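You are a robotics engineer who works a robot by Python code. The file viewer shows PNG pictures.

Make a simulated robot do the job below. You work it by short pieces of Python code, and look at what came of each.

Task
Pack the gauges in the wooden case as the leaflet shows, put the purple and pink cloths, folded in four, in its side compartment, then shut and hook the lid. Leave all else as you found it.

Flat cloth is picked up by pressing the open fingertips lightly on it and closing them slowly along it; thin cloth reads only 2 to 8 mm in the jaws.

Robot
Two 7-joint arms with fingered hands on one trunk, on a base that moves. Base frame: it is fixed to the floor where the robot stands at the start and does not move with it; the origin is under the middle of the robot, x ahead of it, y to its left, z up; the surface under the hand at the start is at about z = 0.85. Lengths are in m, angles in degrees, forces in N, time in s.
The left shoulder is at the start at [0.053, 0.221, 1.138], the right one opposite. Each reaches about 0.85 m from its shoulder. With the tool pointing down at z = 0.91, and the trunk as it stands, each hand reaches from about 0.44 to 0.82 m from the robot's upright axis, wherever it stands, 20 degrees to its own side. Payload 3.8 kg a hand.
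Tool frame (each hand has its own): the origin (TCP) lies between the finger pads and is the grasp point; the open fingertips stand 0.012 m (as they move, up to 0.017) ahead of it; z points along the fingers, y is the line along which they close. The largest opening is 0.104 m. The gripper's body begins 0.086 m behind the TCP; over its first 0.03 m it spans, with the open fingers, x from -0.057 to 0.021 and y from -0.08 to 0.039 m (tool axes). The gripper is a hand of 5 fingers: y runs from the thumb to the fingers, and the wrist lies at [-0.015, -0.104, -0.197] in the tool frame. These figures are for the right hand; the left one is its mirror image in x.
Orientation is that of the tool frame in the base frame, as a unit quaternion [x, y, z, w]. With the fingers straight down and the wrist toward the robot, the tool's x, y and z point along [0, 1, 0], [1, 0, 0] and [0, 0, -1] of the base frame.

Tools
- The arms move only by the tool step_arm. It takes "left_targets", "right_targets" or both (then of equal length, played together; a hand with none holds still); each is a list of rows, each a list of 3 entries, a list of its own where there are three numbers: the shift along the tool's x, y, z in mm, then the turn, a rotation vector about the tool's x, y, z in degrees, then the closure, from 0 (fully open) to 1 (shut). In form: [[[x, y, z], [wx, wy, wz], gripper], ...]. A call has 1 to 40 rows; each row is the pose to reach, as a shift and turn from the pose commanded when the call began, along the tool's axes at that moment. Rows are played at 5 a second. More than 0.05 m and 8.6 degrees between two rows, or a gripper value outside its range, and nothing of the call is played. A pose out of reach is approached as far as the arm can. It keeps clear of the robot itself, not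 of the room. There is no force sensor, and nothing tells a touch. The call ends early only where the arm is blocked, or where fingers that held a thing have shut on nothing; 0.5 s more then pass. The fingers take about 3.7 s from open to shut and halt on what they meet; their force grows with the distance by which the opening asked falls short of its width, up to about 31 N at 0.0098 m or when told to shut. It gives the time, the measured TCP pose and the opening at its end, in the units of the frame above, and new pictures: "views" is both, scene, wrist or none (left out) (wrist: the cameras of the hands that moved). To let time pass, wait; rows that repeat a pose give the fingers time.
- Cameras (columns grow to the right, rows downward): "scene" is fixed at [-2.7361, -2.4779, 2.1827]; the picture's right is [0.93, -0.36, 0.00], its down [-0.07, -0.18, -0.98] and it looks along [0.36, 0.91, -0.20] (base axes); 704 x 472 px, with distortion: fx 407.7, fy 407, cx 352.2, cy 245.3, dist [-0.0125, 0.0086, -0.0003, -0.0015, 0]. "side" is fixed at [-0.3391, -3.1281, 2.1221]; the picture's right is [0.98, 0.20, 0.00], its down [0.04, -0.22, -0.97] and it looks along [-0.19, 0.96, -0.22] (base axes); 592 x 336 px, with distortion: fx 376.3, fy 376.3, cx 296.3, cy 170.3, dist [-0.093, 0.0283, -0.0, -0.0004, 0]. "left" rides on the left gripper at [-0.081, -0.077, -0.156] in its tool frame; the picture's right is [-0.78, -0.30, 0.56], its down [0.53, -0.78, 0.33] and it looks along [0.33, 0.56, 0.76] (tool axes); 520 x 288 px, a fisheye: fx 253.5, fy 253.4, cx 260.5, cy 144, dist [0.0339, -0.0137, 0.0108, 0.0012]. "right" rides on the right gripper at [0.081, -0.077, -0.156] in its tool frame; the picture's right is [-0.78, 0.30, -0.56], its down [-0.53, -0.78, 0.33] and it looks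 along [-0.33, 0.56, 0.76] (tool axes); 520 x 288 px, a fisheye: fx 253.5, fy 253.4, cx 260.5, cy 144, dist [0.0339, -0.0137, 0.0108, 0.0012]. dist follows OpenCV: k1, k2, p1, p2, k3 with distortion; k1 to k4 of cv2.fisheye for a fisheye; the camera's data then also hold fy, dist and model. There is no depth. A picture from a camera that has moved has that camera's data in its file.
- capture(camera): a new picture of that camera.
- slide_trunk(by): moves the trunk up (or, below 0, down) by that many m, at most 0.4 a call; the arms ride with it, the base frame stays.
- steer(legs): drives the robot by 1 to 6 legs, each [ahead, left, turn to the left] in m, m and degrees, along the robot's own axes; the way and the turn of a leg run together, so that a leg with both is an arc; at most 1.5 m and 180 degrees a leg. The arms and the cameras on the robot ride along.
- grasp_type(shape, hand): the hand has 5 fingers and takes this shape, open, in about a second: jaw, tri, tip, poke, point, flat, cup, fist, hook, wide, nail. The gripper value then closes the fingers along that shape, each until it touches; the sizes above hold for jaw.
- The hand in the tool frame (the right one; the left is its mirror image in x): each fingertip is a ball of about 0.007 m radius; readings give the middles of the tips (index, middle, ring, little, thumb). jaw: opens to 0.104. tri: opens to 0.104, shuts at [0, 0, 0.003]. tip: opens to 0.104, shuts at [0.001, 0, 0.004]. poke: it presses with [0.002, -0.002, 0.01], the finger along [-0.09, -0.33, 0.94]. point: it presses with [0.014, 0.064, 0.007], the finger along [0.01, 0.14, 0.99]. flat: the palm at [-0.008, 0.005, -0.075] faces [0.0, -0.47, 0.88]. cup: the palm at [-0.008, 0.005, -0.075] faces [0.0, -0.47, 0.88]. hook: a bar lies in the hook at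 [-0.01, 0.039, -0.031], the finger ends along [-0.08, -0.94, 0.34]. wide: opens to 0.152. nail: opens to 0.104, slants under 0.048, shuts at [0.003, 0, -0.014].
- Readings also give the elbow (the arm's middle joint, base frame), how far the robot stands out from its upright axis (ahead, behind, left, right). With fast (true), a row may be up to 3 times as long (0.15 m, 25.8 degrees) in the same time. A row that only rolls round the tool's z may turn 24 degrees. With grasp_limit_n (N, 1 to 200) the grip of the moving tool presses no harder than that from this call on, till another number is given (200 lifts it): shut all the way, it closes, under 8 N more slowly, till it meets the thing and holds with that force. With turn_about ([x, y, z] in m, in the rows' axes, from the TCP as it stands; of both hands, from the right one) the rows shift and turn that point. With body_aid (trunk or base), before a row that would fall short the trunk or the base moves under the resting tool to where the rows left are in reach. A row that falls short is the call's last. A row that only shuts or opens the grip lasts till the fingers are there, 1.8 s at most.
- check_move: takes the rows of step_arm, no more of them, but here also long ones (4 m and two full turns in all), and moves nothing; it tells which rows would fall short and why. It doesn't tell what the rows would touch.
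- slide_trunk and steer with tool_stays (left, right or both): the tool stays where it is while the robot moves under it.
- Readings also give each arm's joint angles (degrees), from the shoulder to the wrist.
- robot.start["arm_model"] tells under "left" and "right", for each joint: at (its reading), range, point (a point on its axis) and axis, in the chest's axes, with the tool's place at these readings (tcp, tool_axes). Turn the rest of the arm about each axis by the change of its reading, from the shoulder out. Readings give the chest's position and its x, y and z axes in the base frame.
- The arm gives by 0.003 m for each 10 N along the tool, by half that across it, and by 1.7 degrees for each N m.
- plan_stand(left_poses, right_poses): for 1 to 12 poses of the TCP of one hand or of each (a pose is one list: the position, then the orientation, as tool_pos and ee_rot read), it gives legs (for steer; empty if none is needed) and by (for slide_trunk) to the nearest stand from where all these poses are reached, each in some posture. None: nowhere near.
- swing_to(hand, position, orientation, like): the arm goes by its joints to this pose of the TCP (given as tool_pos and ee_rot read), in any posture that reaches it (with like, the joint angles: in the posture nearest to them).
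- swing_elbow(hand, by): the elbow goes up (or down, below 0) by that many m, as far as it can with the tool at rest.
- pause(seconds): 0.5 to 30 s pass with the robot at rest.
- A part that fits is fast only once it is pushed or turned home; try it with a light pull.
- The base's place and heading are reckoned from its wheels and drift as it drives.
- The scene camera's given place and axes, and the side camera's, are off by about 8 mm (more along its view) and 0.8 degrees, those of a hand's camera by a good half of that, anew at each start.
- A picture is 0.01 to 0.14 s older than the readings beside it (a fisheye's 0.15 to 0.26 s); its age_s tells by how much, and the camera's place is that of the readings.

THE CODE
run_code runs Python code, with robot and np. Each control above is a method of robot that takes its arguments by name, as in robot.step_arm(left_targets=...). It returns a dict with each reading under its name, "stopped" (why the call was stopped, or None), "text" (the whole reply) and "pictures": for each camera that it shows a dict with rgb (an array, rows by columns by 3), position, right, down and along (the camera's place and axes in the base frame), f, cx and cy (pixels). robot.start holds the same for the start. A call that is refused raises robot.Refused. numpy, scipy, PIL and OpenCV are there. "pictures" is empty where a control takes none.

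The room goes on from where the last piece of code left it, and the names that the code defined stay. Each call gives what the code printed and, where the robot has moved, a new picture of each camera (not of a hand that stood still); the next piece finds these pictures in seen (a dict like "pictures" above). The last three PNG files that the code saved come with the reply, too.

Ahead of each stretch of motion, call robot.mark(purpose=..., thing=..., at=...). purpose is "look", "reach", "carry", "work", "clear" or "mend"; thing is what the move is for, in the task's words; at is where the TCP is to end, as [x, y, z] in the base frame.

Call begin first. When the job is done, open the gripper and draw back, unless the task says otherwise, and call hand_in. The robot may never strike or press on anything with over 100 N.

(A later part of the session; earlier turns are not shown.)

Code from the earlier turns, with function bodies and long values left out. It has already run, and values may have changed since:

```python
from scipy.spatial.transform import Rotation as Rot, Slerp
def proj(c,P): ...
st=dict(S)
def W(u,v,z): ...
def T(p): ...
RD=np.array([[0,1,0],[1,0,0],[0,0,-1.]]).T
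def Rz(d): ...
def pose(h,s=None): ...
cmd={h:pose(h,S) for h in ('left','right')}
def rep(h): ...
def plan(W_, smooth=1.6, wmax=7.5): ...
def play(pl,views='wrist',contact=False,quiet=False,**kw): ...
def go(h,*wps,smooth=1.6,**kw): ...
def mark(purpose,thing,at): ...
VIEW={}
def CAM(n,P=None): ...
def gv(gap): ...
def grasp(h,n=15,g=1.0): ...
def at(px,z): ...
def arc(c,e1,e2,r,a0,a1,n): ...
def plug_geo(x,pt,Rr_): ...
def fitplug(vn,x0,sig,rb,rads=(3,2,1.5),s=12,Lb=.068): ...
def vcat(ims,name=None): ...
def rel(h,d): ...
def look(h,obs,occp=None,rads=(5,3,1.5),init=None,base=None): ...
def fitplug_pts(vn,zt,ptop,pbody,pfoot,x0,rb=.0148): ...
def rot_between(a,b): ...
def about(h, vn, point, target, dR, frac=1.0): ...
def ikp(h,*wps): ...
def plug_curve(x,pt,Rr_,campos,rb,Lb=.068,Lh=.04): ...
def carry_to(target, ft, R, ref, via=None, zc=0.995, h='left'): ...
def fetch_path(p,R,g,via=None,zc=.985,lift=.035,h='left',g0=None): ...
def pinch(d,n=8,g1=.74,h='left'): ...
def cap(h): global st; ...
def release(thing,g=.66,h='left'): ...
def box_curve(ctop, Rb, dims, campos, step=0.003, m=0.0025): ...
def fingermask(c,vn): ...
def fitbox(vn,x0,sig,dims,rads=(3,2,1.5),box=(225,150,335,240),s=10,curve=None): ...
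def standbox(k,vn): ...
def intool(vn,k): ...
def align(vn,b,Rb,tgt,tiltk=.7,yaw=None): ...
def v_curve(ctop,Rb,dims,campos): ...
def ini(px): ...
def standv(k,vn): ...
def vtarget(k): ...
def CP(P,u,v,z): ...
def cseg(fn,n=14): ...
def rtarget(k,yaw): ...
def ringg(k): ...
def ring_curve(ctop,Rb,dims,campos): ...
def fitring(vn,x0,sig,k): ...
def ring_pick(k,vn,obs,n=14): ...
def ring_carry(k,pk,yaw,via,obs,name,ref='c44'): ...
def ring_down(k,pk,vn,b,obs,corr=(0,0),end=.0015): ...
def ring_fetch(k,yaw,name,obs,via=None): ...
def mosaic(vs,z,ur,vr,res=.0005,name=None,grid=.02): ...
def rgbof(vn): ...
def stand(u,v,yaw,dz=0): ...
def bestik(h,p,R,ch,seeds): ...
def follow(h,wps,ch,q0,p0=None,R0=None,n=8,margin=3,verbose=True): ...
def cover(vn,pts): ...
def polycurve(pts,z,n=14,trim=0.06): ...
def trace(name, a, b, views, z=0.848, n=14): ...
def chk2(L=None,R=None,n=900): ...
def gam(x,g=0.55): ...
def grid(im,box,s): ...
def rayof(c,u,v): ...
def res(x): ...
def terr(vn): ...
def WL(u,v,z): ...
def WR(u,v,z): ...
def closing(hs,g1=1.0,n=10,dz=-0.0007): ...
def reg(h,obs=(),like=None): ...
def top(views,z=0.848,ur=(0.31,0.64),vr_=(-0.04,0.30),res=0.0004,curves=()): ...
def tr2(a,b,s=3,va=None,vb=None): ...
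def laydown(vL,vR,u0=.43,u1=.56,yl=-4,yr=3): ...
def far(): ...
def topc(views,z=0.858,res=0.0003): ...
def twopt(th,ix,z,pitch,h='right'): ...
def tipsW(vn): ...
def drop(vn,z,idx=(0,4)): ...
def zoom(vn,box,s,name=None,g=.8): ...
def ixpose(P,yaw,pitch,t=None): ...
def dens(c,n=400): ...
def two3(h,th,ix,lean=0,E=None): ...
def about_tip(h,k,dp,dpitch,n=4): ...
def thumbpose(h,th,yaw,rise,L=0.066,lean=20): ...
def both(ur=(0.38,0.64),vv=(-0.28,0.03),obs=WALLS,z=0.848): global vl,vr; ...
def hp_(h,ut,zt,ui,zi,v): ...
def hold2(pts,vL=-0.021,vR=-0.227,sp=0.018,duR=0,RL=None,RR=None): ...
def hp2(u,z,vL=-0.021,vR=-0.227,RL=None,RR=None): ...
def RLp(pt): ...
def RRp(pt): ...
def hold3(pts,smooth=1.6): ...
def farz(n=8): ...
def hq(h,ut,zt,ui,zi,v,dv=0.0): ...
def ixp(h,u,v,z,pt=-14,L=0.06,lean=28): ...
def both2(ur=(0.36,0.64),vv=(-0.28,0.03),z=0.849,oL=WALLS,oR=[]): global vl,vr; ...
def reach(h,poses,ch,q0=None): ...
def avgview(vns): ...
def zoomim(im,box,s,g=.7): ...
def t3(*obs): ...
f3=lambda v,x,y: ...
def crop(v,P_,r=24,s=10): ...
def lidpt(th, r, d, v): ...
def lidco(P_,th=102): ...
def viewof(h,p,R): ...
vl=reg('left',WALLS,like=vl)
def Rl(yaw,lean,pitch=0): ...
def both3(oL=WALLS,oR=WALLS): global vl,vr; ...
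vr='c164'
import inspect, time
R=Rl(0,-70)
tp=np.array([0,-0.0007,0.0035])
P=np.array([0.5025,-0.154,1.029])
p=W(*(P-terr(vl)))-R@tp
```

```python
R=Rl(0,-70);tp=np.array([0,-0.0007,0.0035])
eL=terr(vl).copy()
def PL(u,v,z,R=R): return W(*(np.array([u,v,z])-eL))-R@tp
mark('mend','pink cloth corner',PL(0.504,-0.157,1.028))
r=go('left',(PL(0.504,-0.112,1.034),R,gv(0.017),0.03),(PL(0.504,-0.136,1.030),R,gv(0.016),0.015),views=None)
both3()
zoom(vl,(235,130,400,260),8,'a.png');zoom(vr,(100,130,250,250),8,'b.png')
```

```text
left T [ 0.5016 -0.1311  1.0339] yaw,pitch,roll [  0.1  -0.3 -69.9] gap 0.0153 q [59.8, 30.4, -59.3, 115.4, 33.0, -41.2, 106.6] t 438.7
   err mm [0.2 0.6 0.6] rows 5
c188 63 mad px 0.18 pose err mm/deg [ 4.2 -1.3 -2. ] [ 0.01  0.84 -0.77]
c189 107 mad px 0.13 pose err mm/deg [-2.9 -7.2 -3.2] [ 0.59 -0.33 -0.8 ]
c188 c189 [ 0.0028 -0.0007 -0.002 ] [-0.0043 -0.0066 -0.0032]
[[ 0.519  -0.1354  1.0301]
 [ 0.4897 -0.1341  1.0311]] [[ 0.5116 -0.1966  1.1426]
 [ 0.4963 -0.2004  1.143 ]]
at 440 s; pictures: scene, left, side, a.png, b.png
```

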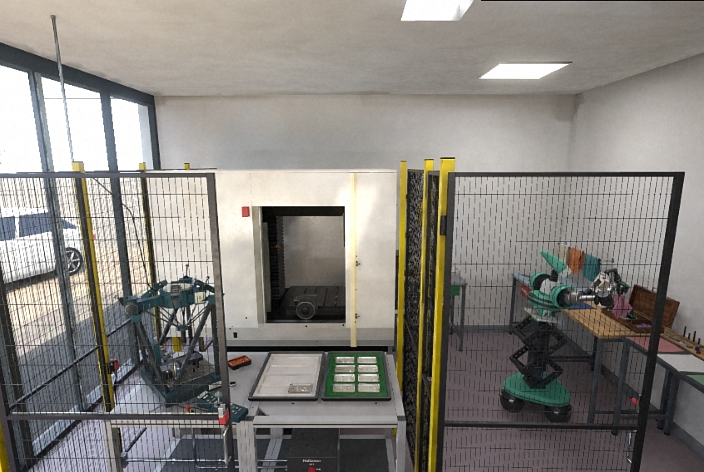

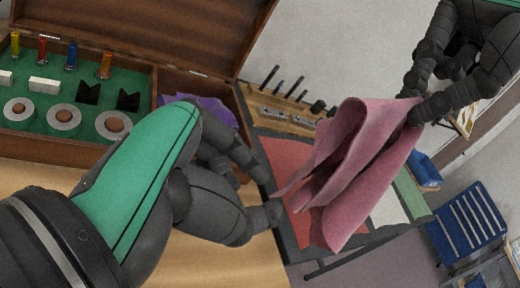

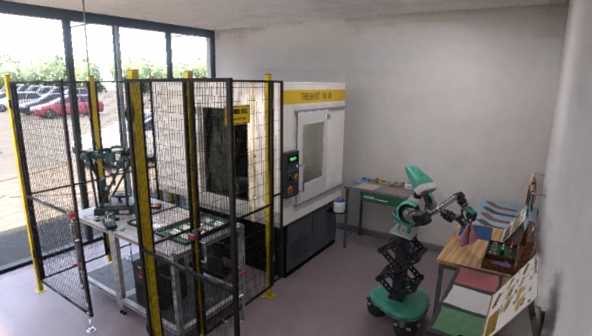

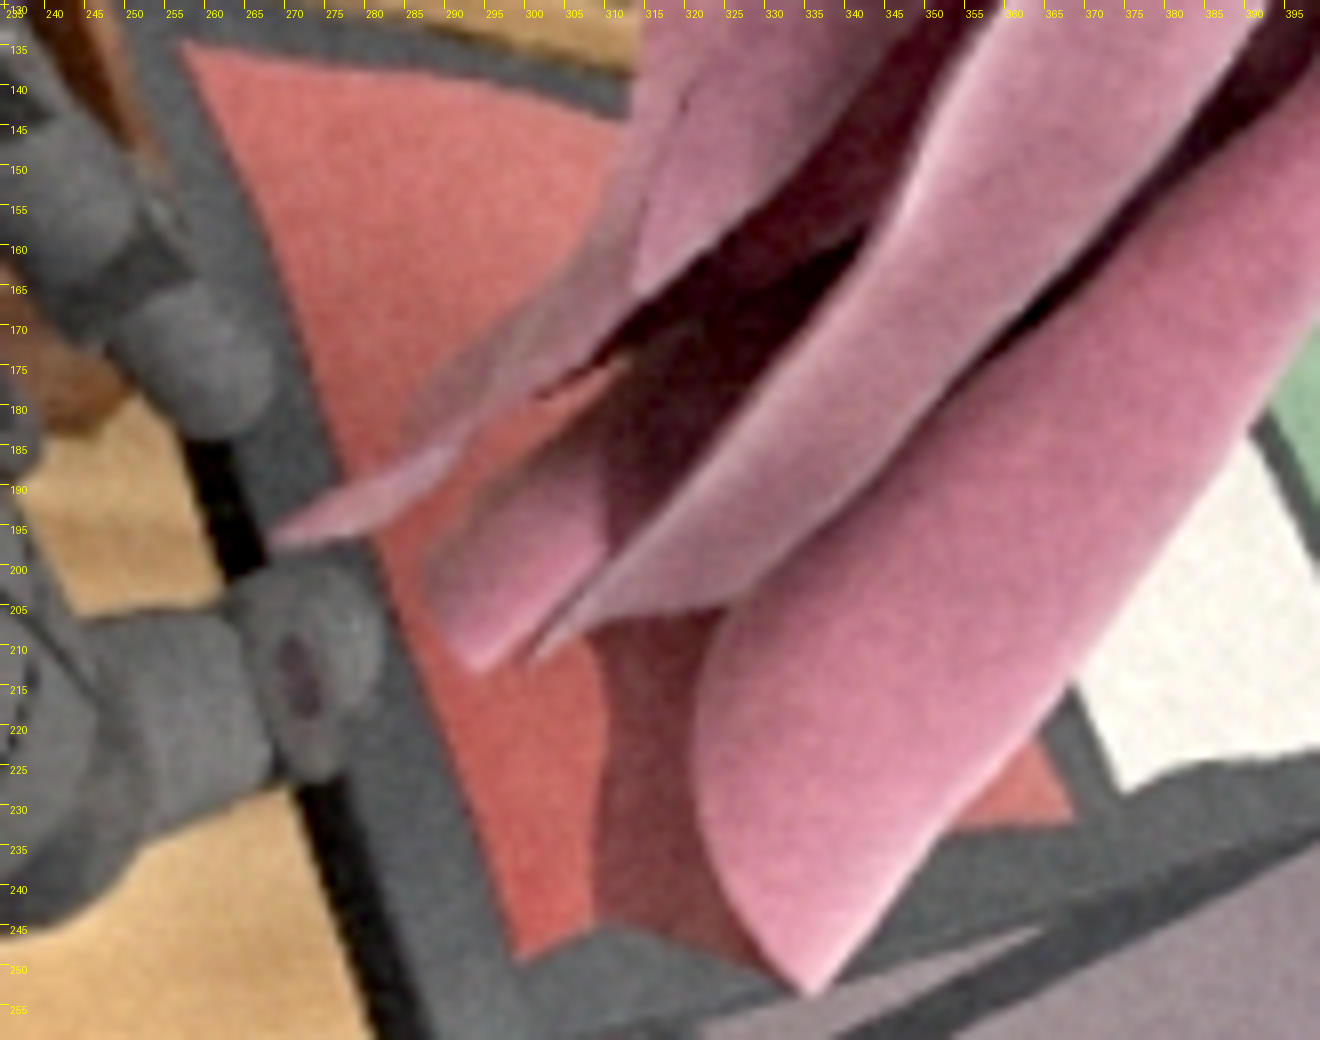

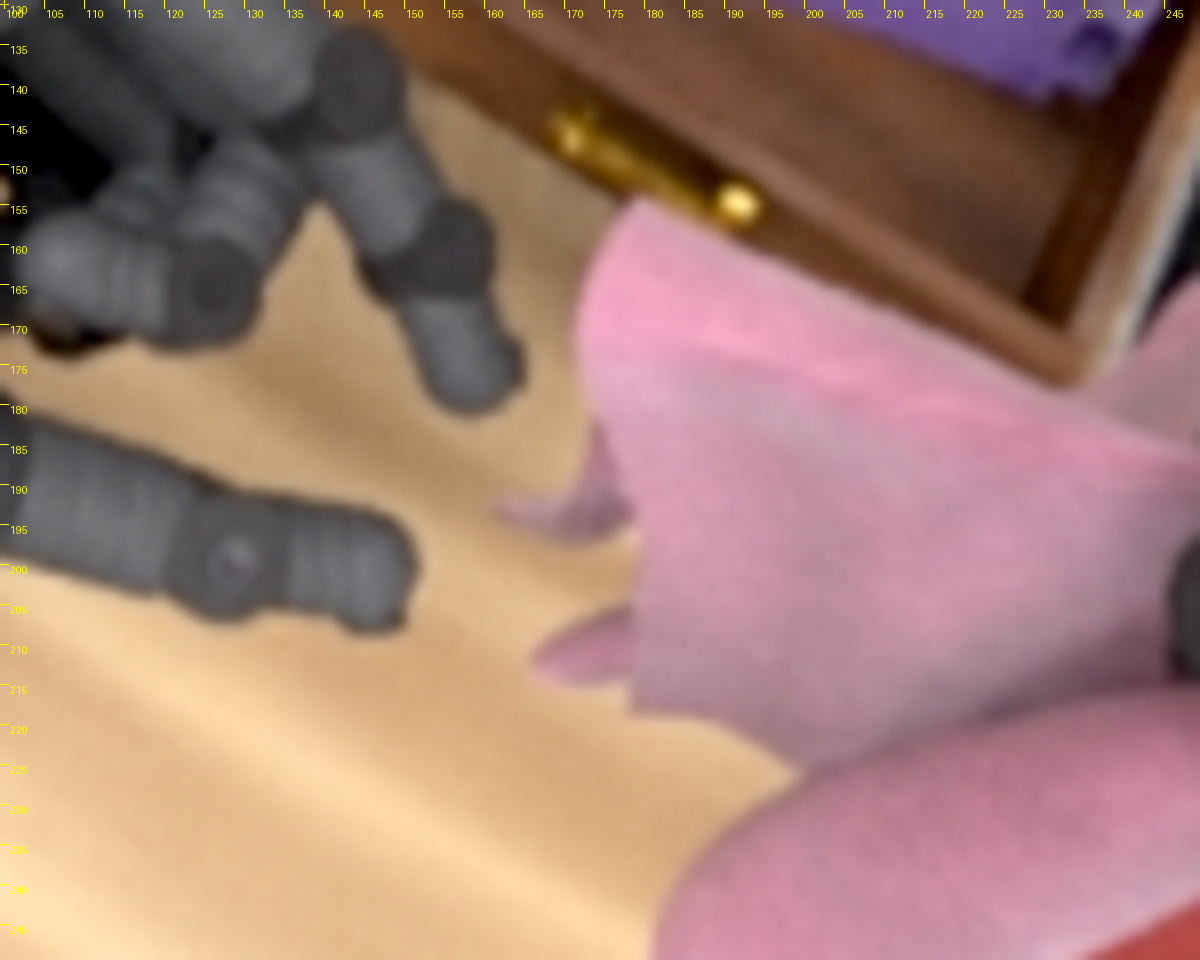

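```python
print('tip',t3(('c186',320.5,213),(vl,268,197),(vr,161,193.5)))
print('tip LL',t3(('c186',320.5,213),(vl,268,197)))
print('knee',t3(('c186',337,205),(vl,291,186)))
print('knee2',t3(('c186',330,210.5),(vl,281,195),(vr,170,197)))
print('far knee',t3(('c186',326.5,204),(vl,284,183)))
print('spike2',t3(('c186',340,224.5),(vl,294,213),(vr,166,212)))
print('near outer',t3((vl,300,212),(vr,178,218.5)))
print('outer far',t3(('c186',357,196),(vl,313.5,166)))
for nm,P in (('pinch',(0.504,-0.157,1.028)),('p2',(0.504,-0.160,1.026)),('p3',(0.504,-0.155,1.024))):
    print(nm,[np.round(proj(CAM(v),W(*P)),1) for v in ('c186',vl,vr)])
```

```text
tip (array([ 0.5039, -0.1492,  1.0187]), np.float64(2.3))
tip LL (array([ 0.5021, -0.1414,  1.0253]), np.float64(0.2))
knee (array([ 0.5044, -0.1569,  1.0378]), np.float64(1.2))
knee2 (array([ 0.5035, -0.1594,  1.0238]), np.float64(1.8))
far knee (array([ 0.5156, -0.1667,  1.0216]), np.float64(2.7))
spike2 (array([ 0.4854, -0.1624,  1.0266]), np.float64(1.2))
near outer (array([ 0.4877, -0.1787,  1.019 ]), np.float64(2.4))
outer far (array([ 0.4974, -0.143 ,  1.0722]), np.float64(4.2))
pinch [array([330.8, 208.9]), array([283.4, 193.5]), array([169.5, 193.1])]
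p2 [array([331.1, 209.7]), array([284.6, 194.7]), array([171.4, 194.8])]
p3 [array([327. , 210.9]), array([278.8, 195.8]), array([167. , 192.9])]
at 440 s; pictures: none, as the robot has not moved
```

```python
eL=terr(vl).copy()
mark('mend','pink cloth corner',PL(0.5035,-0.157,1.027))
r=go('left',(PL(0.5035,-0.1575,1.0265),R,gv(0.016),0.012),views=None,smooth=1.0)
r=play({'left':[(cmd['left'][0],cmd['left'][1],1.0)]},views=None,contact=True,grasp_limit_n=15)
both3()
zoom(vl,(225,110,380,260),8,'a.png');zoom(vr,(110,130,250,250),8,'b.png')
```

```text
left T [ 0.502  -0.154   1.0292] yaw,pitch,roll [  0.1   0.2 -69.9] gap 0.0155 q [59.3, 25.8, -60.1, 112.9, 29.3, -42.0, 107.1] t 441.2
   err mm [ 0.6 -0.5 -0.5] rows 3
left T [ 0.5019 -0.1541  1.0293] yaw,pitch,roll [  0.1   0.2 -69.9] gap 0.0 q [59.2, 25.8, -60.1, 112.9, 29.4, -42.0, 107.1] t 443.1
   err mm [-0.2 -0.1  0.1] rows 1
c190 66 mad px 0.15 pose err mm/deg [ 3.8 -0.4 -1.8] [ 0.05  0.82 -0.67]
c191 104 mad px 0.13 pose err mm/deg [-3.2 -7.  -3.2] [ 0.59 -0.35 -0.73]
c190 c191 [ 0.0024  0.0002 -0.0018] [-0.0045 -0.0064 -0.0032]
[[ 0.5074 -0.1581  1.0294]
 [ 0.5014 -0.1549  1.0209]] [[ 0.5116 -0.1966  1.1423]
 [ 0.4967 -0.1996  1.1418]]
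at 444 s; pictures: scene, left, side, a.png, b.png
```

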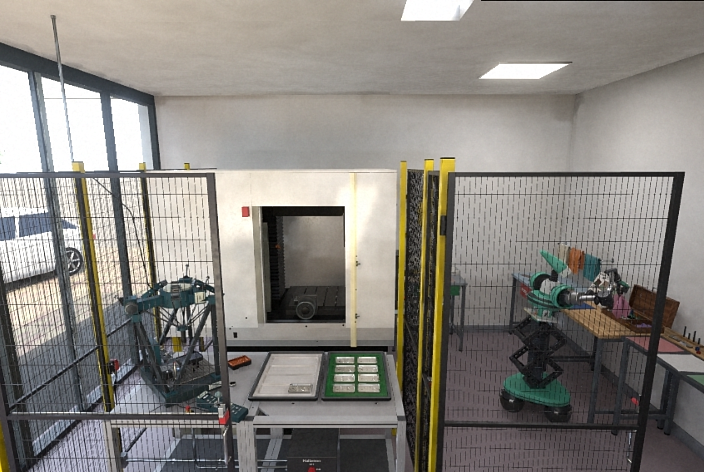

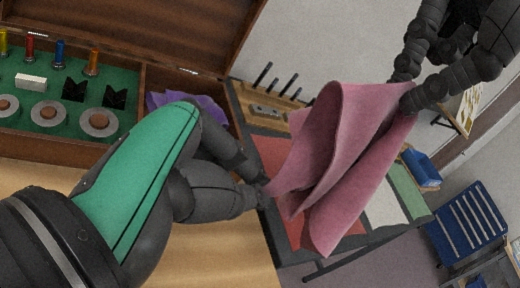

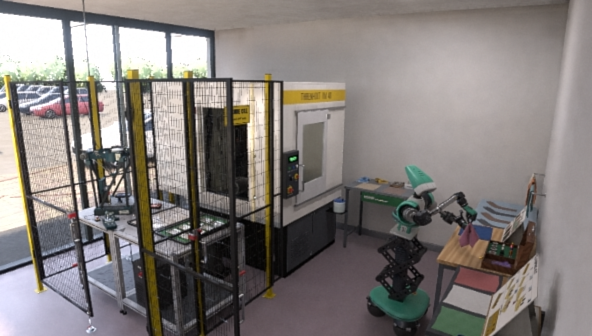

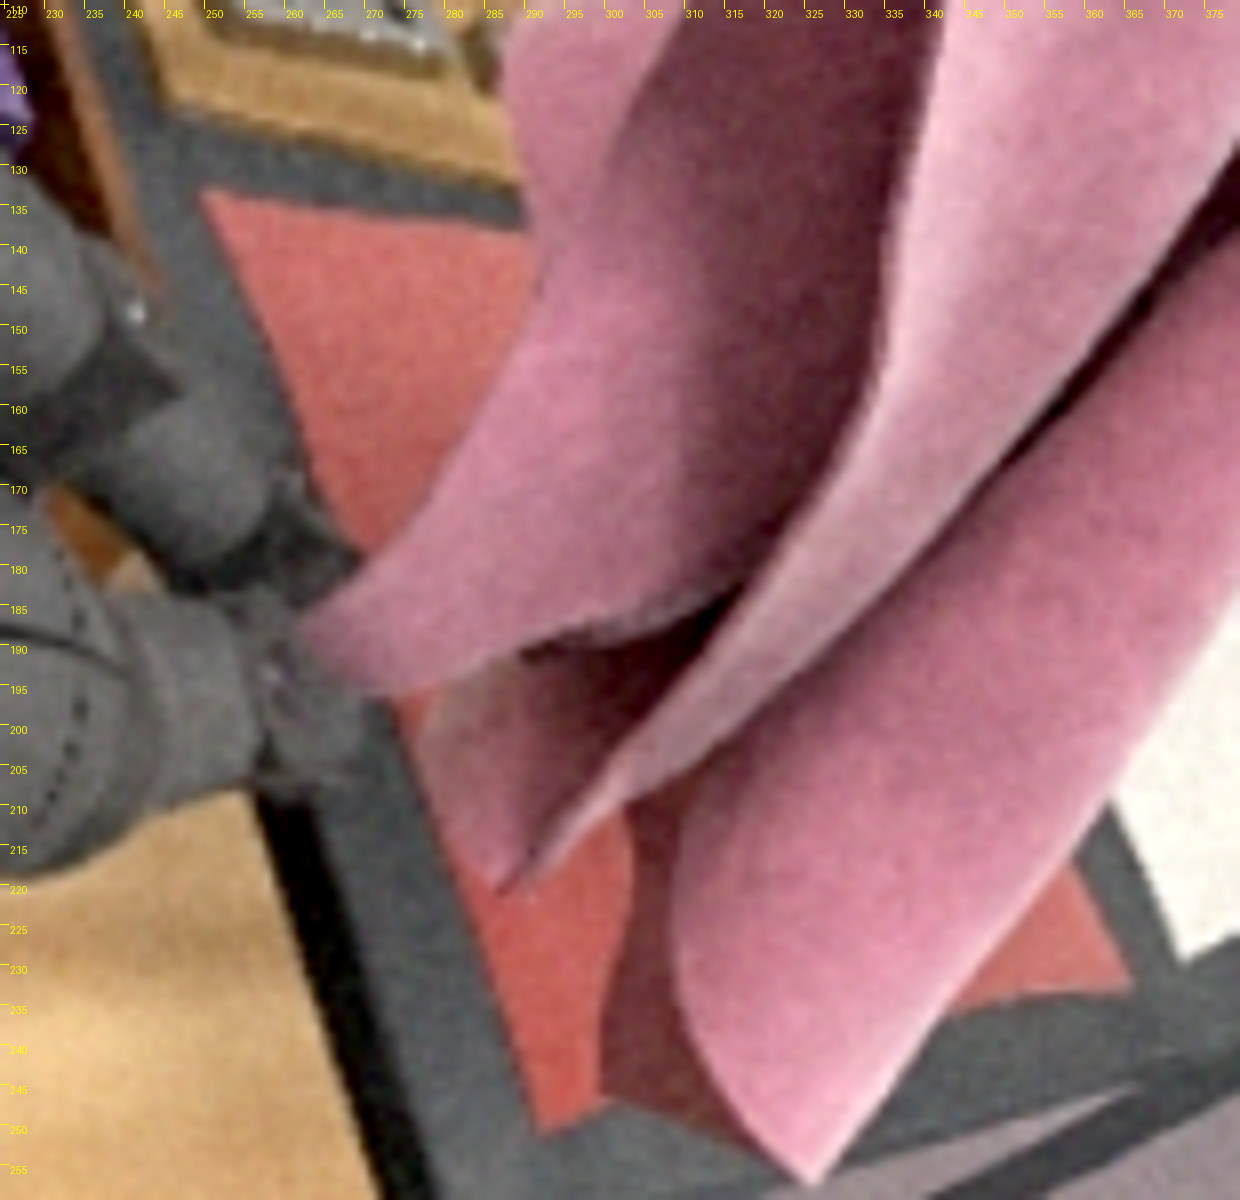

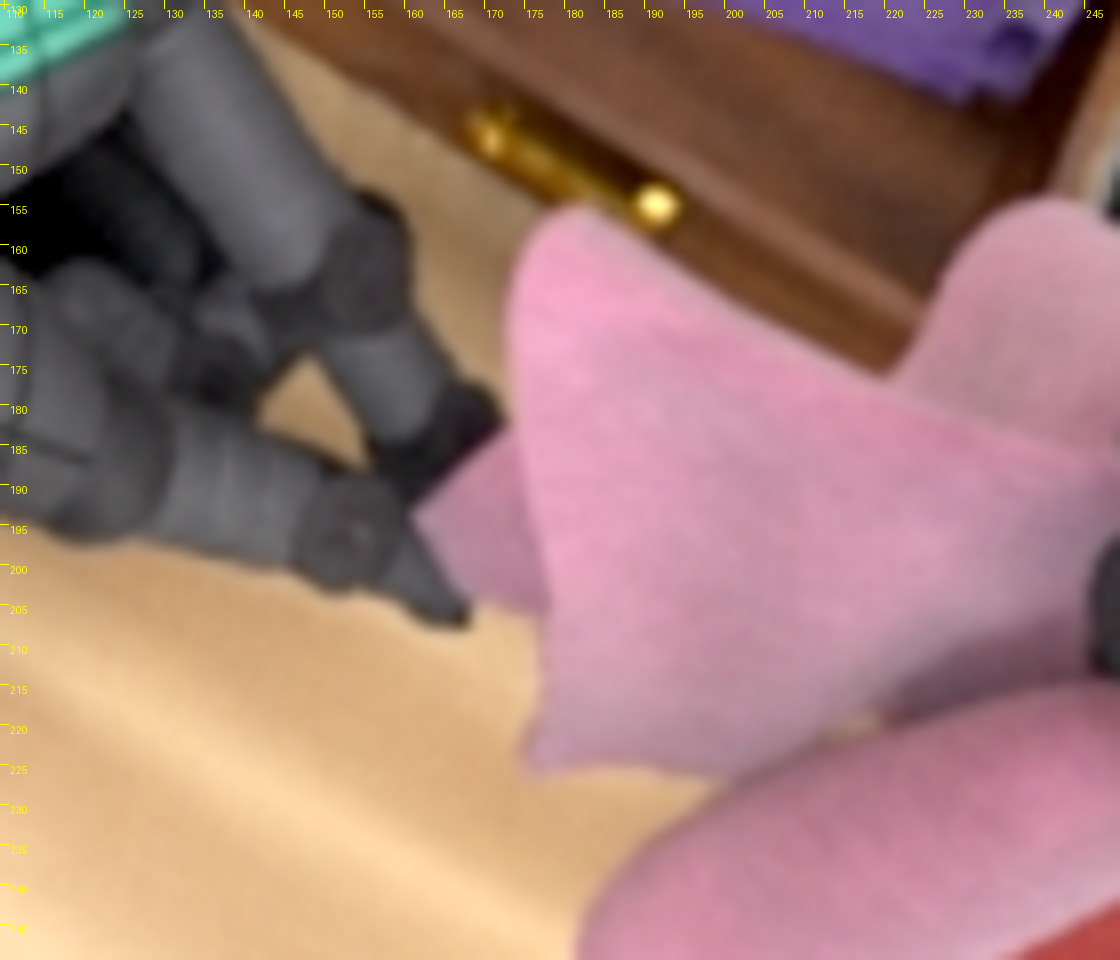

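```python
print(st['left_fingertips'],st['right_fingertips'])
print('tip now',t3((vl,262,189),(vr,161,194)))
mark('mend','pink cloth corner',PL(0.5035,-0.130,1.036))
r=go('left',(PL(0.5035,-0.130,1.036),R,1.0,0.012),views=None,smooth=1.0)
both3()
zoom(vl,(225,110,380,260),8,'a.png');zoom(vr,(110,130,250,250),8,'b.png')
print(st['left_fingertips'])
```

```text
[[-0.0032, 0.0032, 0.0033], [0.0089, -0.0032, -0.0524], [0.0254, -0.0072, -0.0609], [0.0355, -0.0078, -0.0669], [0.0059, -0.0028, 0.0032]] [[0.0023, 0.0024, 0.004], [-0.0101, -0.0023, -0.0595], [-0.0252, -0.0039, -0.0659], [-0.0369, -0.0064, -0.0715], [-0.0009, -0.0124, 0.0043]]
tip now (array([ 0.4986, -0.1474,  1.0355]), np.float64(2.7))
left T [ 0.5008 -0.1261  1.0395] yaw,pitch,roll [  0.1   0.  -70.4] gap 0.0 q [60.0, 31.4, -58.9, 116.3, 33.5, -40.7, 106.8] t 445.4
   err mm [-0.7 -0.1  0.3] rows 4
c192 61 mad px 0.12 pose err mm/deg [ 4.1  0.1 -1.1] [ 0.01  0.78 -0.72]
c193 107 mad px 0.16 pose err mm/deg [-3.3 -6.8 -3.3] [ 0.56 -0.38 -0.72]
c192 c193 [ 0.0027  0.0007 -0.0011] [-0.0047 -0.0061 -0.0033]
[[ 0.5066 -0.1296  1.0403]
 [ 0.5022 -0.1267  1.0321]] [[ 0.5114 -0.1964  1.1422]
 [ 0.4966 -0.1994  1.1417]]
[[-0.0032, 0.0032, 0.0033], [0.009, -0.0011, -0.0572], [0.0243, -0.0039, -0.0667], [0.0374, -0.0044, -0.0708], [0.0055, -0.0012, 0.0033]]
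at 447 s; pictures: scene, left, side, a.png, b.png
```

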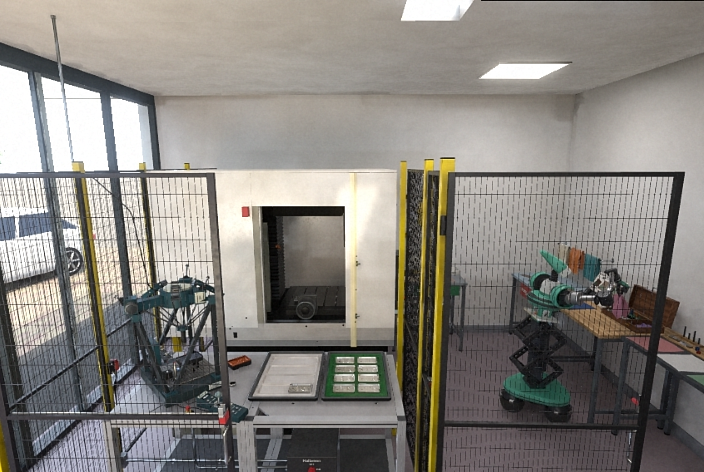

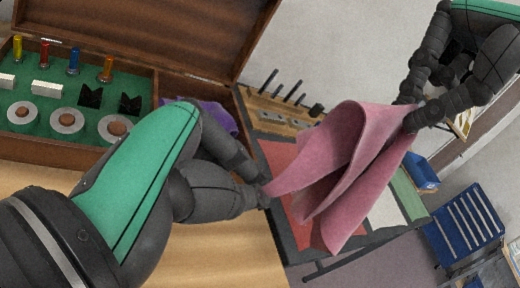

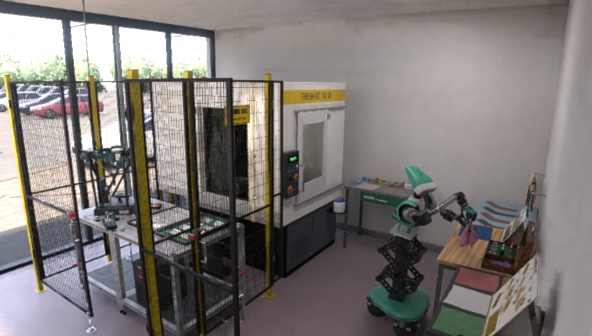

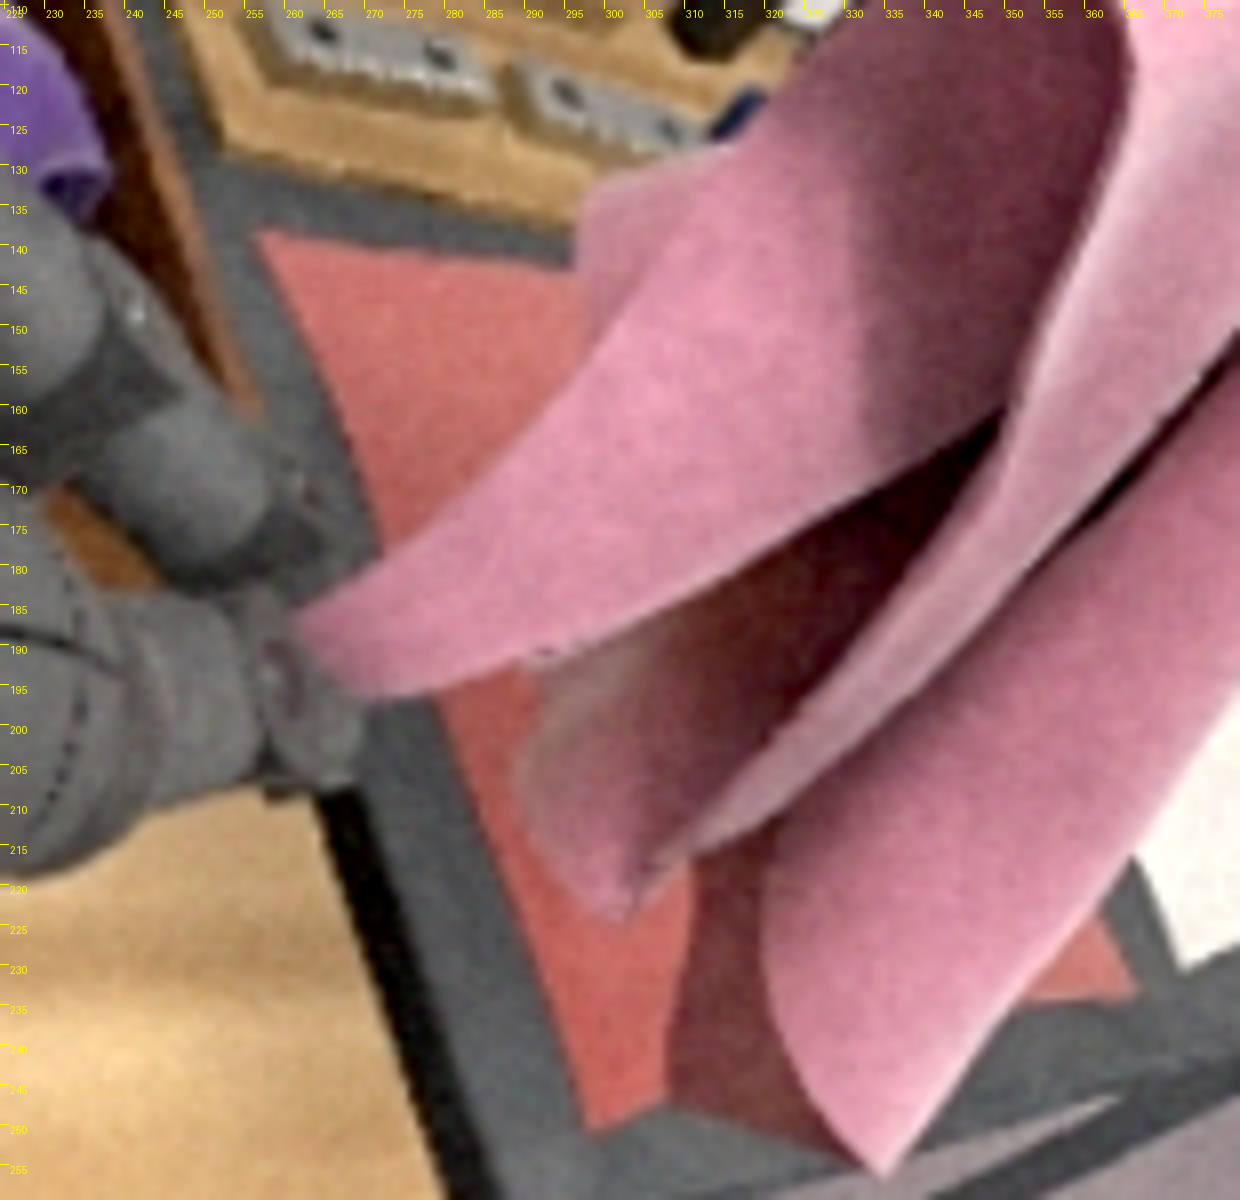

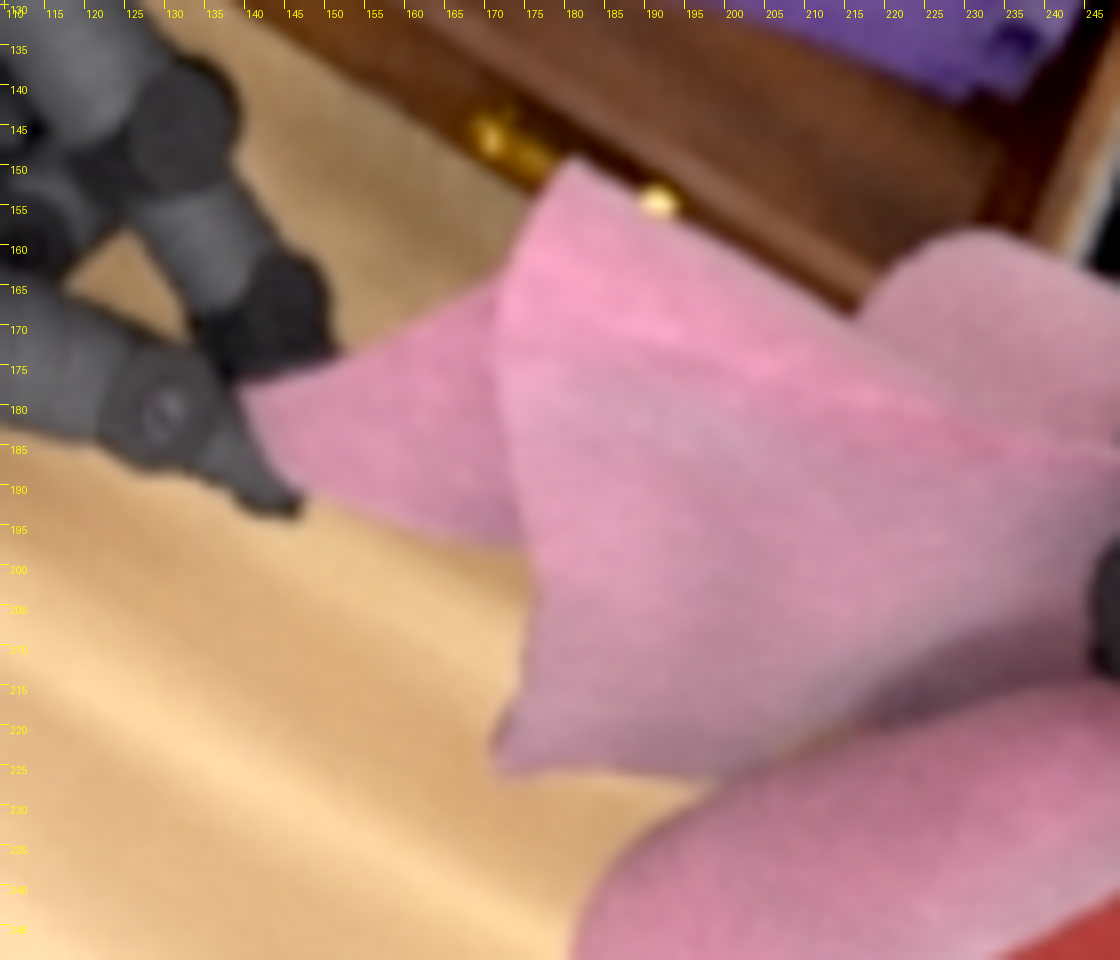

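```python
pl1=plan({'left':[(W(0.50,-0.075,1.11),Rl(0,-52),1.0,0.03)],'right':[(None,None,1.0,0.03)]})
Lp=[(W(0.50,-0.075,1.11),Rl(0,-52)),(W(0.495,-0.05,1.18),Rl(0,-35)),(W(0.49,-0.03,1.23),Rl(0,-20))]
Rp=[(pose('right')[0],pose('right')[1]),(W(0.50,-0.23,1.13),Rl(0,25)),(W(0.49,-0.22,1.02),Rl(0,60))]
chk2(L=Lp,R=Rp)
print(st['left_elbow'],st['right_elbow'])
for h in ('left','right'): print([j['range'] for j in robot.start['arm_model'][h]['joints']] if 'joints' in robot.start['arm_model'][h] else robot.start['arm_model'][h].keys())
```

```text
every row is in reach
--
[0.3772, 0.2309, 0.9899] [0.052, -0.4999, 1.213]
dict_keys(['at', 'range', 'point', 'axis', 'slides', 'tcp', 'tool_axes'])
dict_keys(['at', 'range', 'point', 'axis', 'slides', 'tcp', 'tool_axes'])
at 449 s; pictures: scene, side
```

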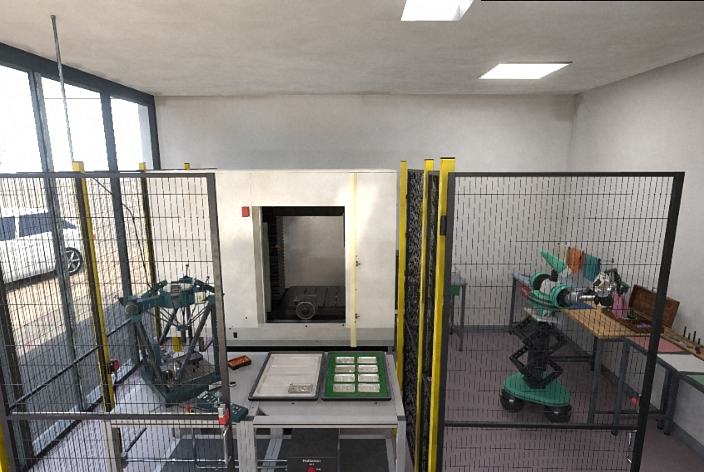

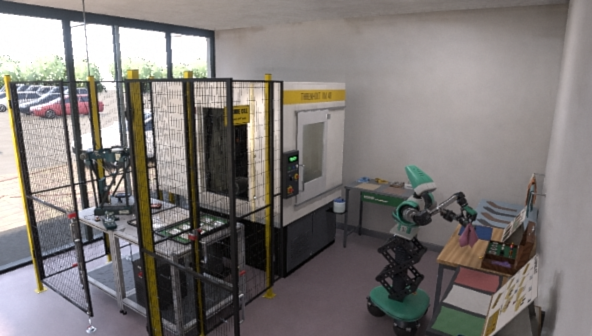

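```python
mark('mend','pink cloth',W(0.49,-0.03,1.23))
pl=plan({'left':[(W(0.498,-0.06,1.15),Rl(0,-45),1.0,0.03)],'right':[(W(0.51,-0.165,1.115),Rl(0,18),1.0,0.03)]})
r=play(pl,views=None)
pl=plan({'left':[(W(0.496,-0.055,1.165),Rl(0,-41),1.0,0.02),(W(0.49,-0.03,1.23),Rl(0,-22),1.0,0.03)],'right':[(W(0.51,-0.168,1.115),Rl(0,22),gv(0.032),0.02),(W(0.495,-0.22,1.04),Rl(0,55),gv(0.032),0.03)]})
r=play(pl,views=None)
time.sleep(2)
both3();farz()
```

```text
left T [ 0.4981 -0.0601  1.1498] yaw,pitch,roll [ -0.1  -0.  -44.9] gap 0.0 q [88.6, 33.7, -55.3, 113.9, 64.0, -72.6, 90.9] t 450.8
   err mm [ 0.1 -0.1 -0.2] rows 6
right T [ 0.5102 -0.1659  1.1154] yaw,pitch,roll [-0.2 -0.2 17.8] gap 0.0 q [110.5, 64.0, -76.1, 114.7, 85.0, -75.1, 59.4] t 450.8
   err mm [ 0.2 -0.9  0.4] rows 6
left T [ 0.4902 -0.0295  1.2305] yaw,pitch,roll [  0.1  -0.  -21.8] gap 0.0 q [109.8, 23.4, -56.7, 97.0, 73.8, -97.2, 76.8] t 453.2
   err mm [0.2 0.5 0.5] rows 9
right T [ 0.495  -0.2195  1.0396] yaw,pitch,roll [-0.1 -0.  54.9] gap 0.0331 q [88.1, 89.8, -79.6, 117.1, 123.3, -33.4, 28.8] t 453.2
   err mm [ 0.   0.5 -0.4] rows 9
c194 76 mad px 0.22 pose err mm/deg [ 4.1  0.8 -0.3] [-0.02  0.62 -0.45]
c195 89 mad px 0.15 pose err mm/deg [-3.  -8.9 -4. ] [ 0.27 -0.3  -0.89]
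c194 c195 [ 0.0026  0.0014 -0.0003] [-0.0044 -0.0083 -0.004 ]
[[ 0.496  -0.0323  1.2284]
 [ 0.4927 -0.0229  1.2246]] [[ 0.5131 -0.2254  1.0335]
 [ 0.4664 -0.2248  1.0341]]
at 458 s; pictures: scene, right, left, side, a.png, b.png, f.png
```

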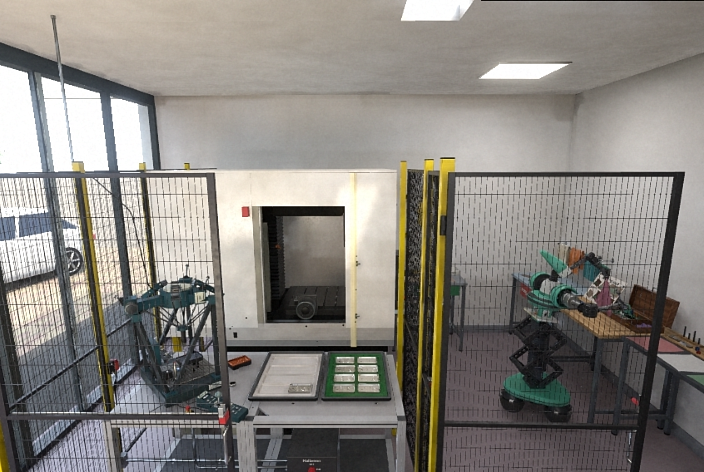

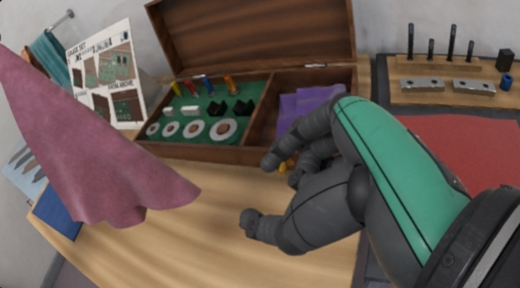

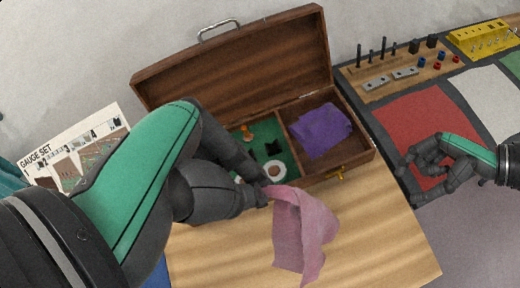

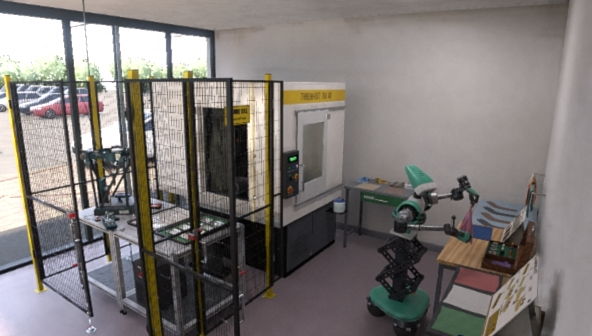

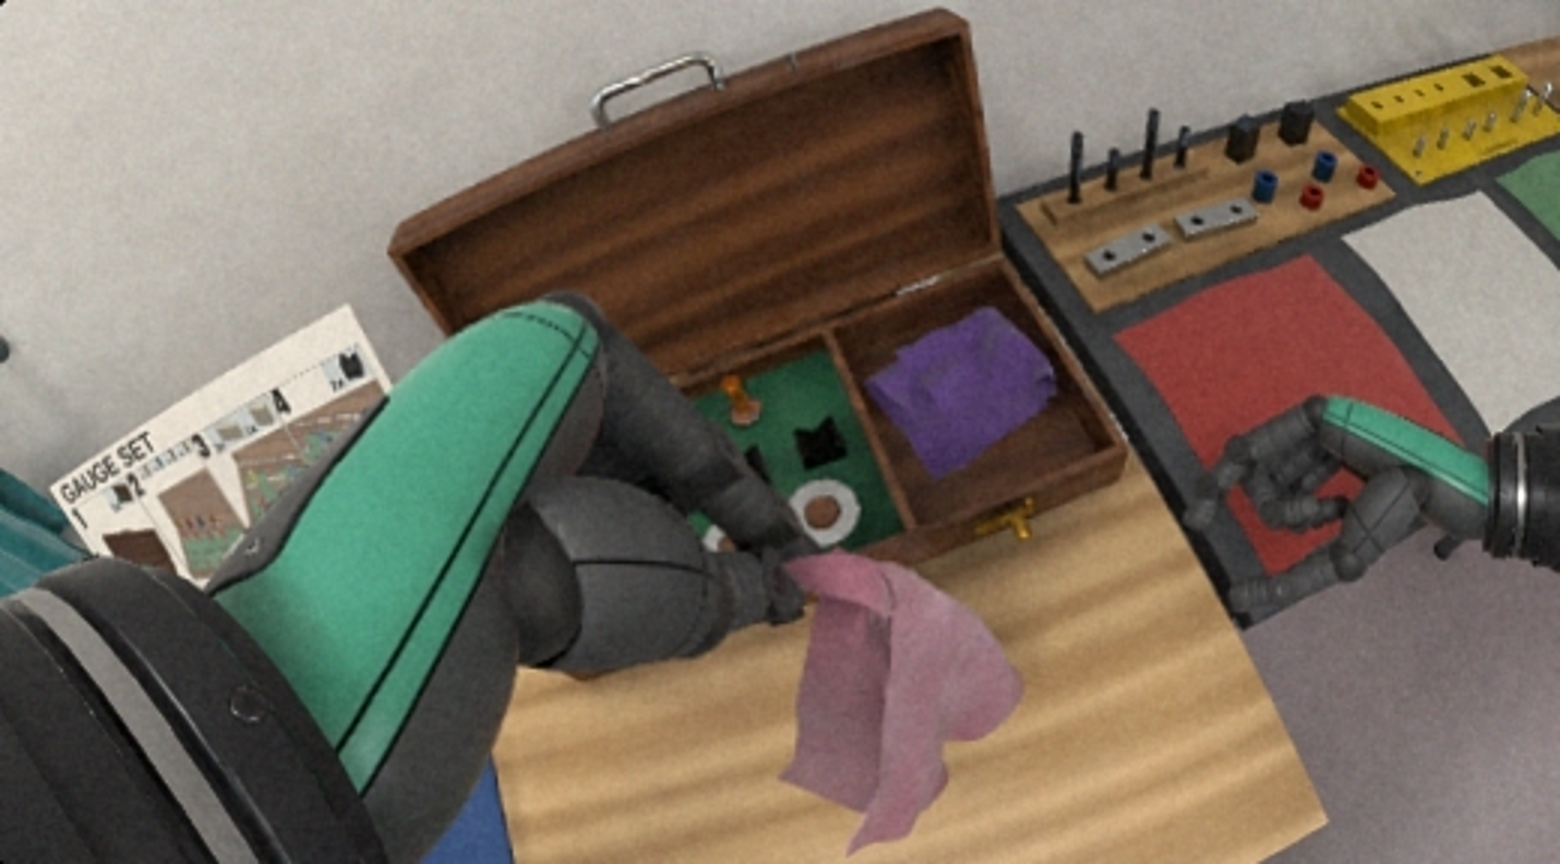

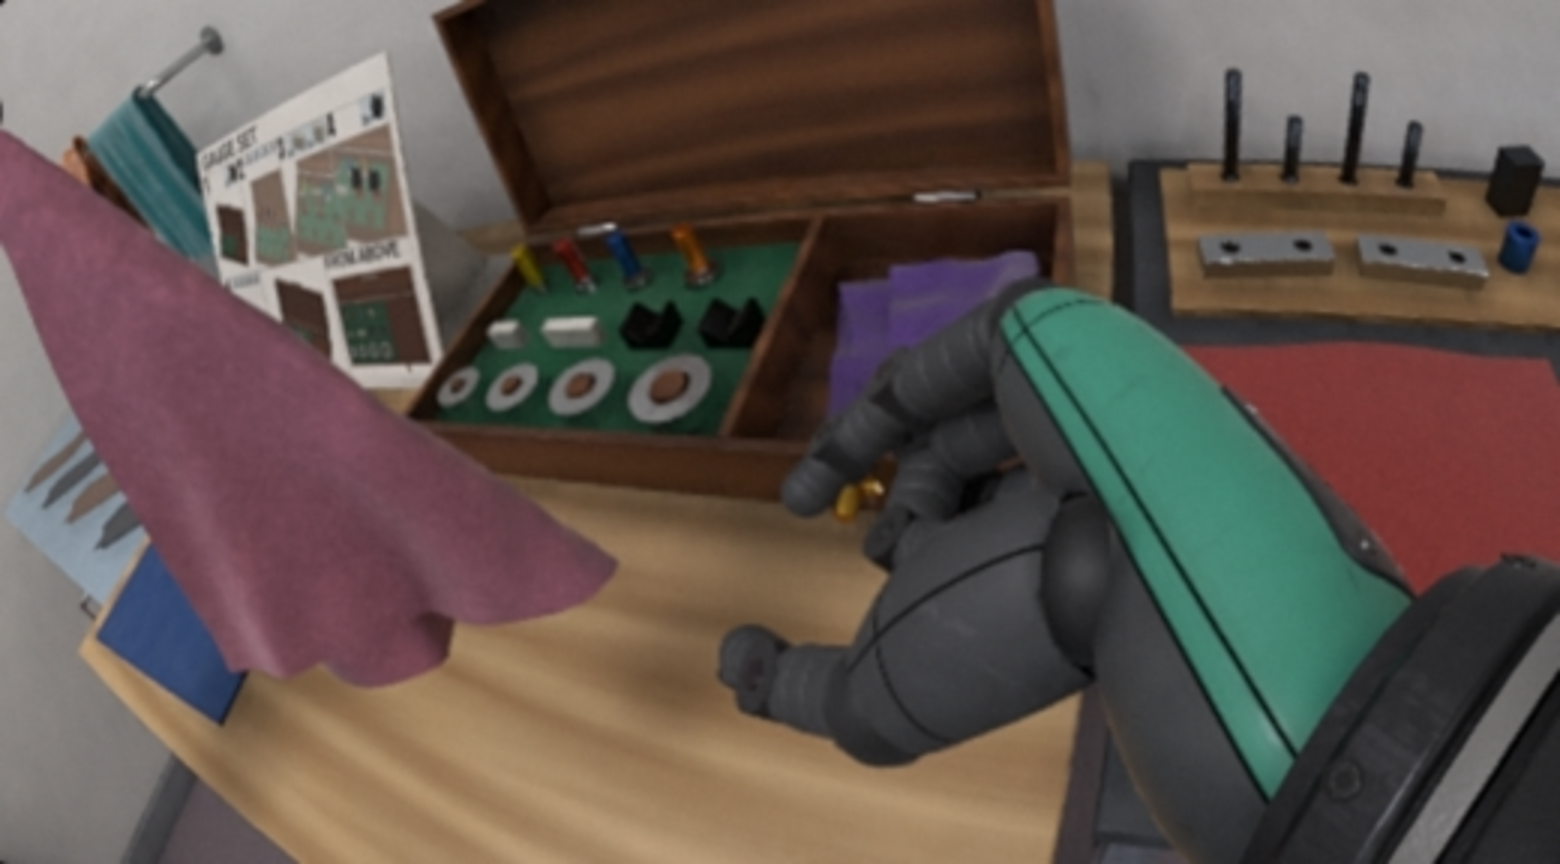

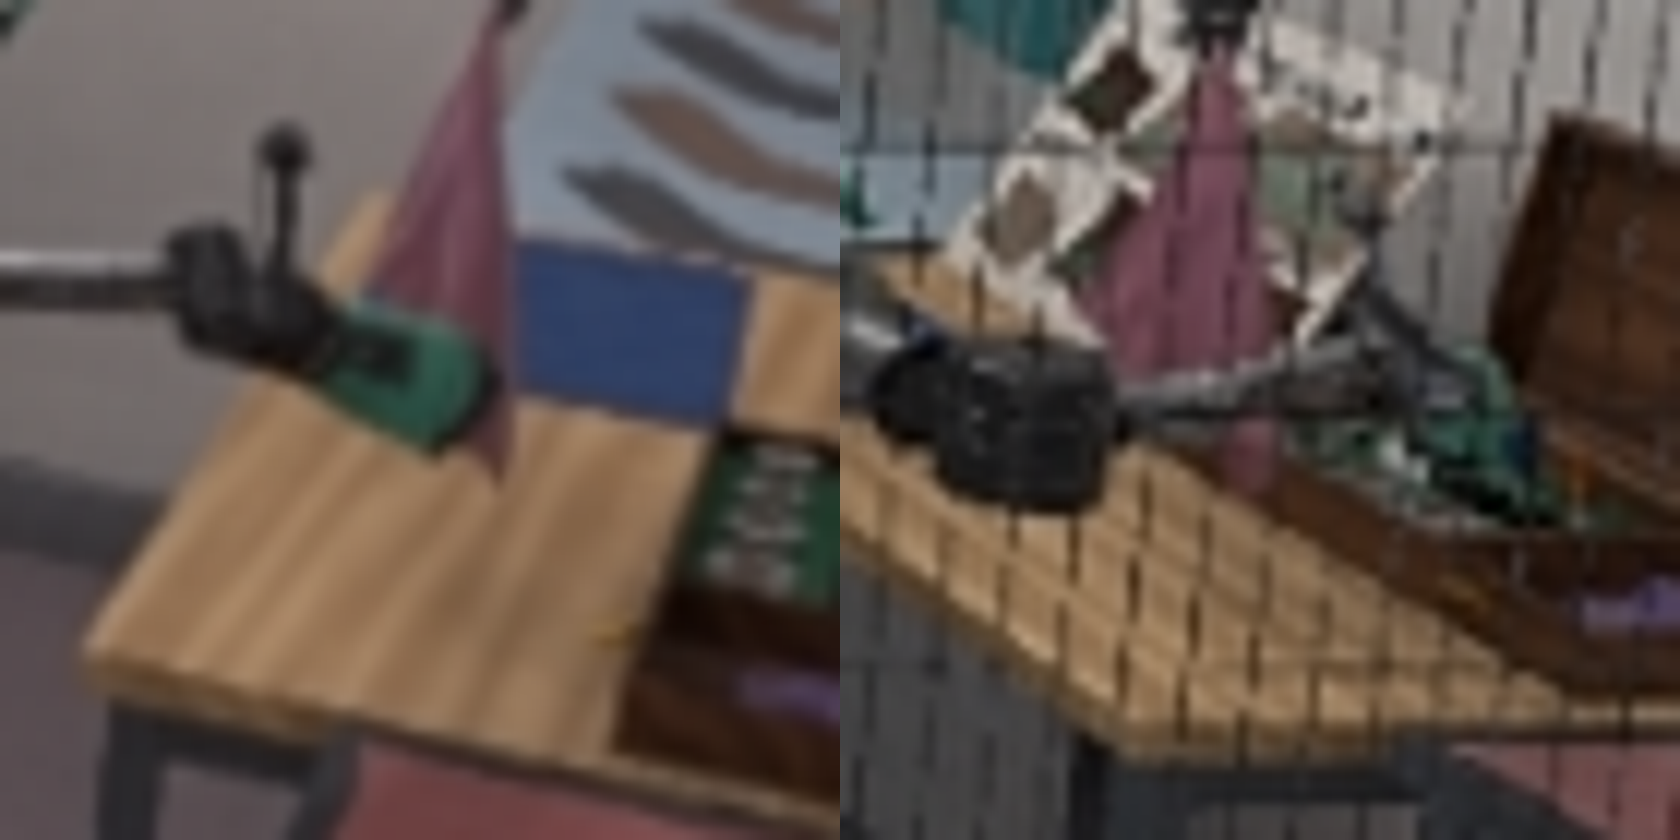

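```python
o=(vl,vr)
time.sleep(1)
both3()
print([np.abs(VIEW[a]['rgb'].astype(float)-VIEW[b]['rgb']).mean() for a,b in zip(o,(vl,vr))])
zoom(vl,(240,170,360,288),8,'a.png');zoom(vr,(0,40,220,240),6,'b.png')
print('c2',t3(f3(vl,848,855),f3(vr,232,668)))
print('c1',t3(f3(vl,780,778),f3(vr,232,668)))
for v in (vl,vr): print(T(np.array(CAM(v)['position'])))
```

```text
c196 72 mad px 0.21 pose err mm/deg [3.4 0.8 0.2] [-0.06  0.54 -0.37]
c197 89 mad px 0.15 pose err mm/deg [-3.1 -8.9 -4. ] [ 0.2  -0.33 -0.89]
c196 c197 [0.0019 0.0014 0.0002] [-0.0044 -0.0083 -0.004 ]
[[ 0.4952 -0.0323  1.2289]
 [ 0.492  -0.0228  1.2251]] [[ 0.5131 -0.2254  1.0335]
 [ 0.4664 -0.2248  1.0341]]
[np.float64(4.886302528490028), np.float64(5.366025641025641)]
c2 (array([0.4212, 0.0096, 1.0161]), np.float64(6.8))
c1 (array([0.4452, 0.0258, 1.0147]), np.float64(24.5))
[ 0.4141 -0.0441  1.4074]
[ 0.41   -0.3023  1.1892]
at 461 s; pictures: a.png, b.png
```

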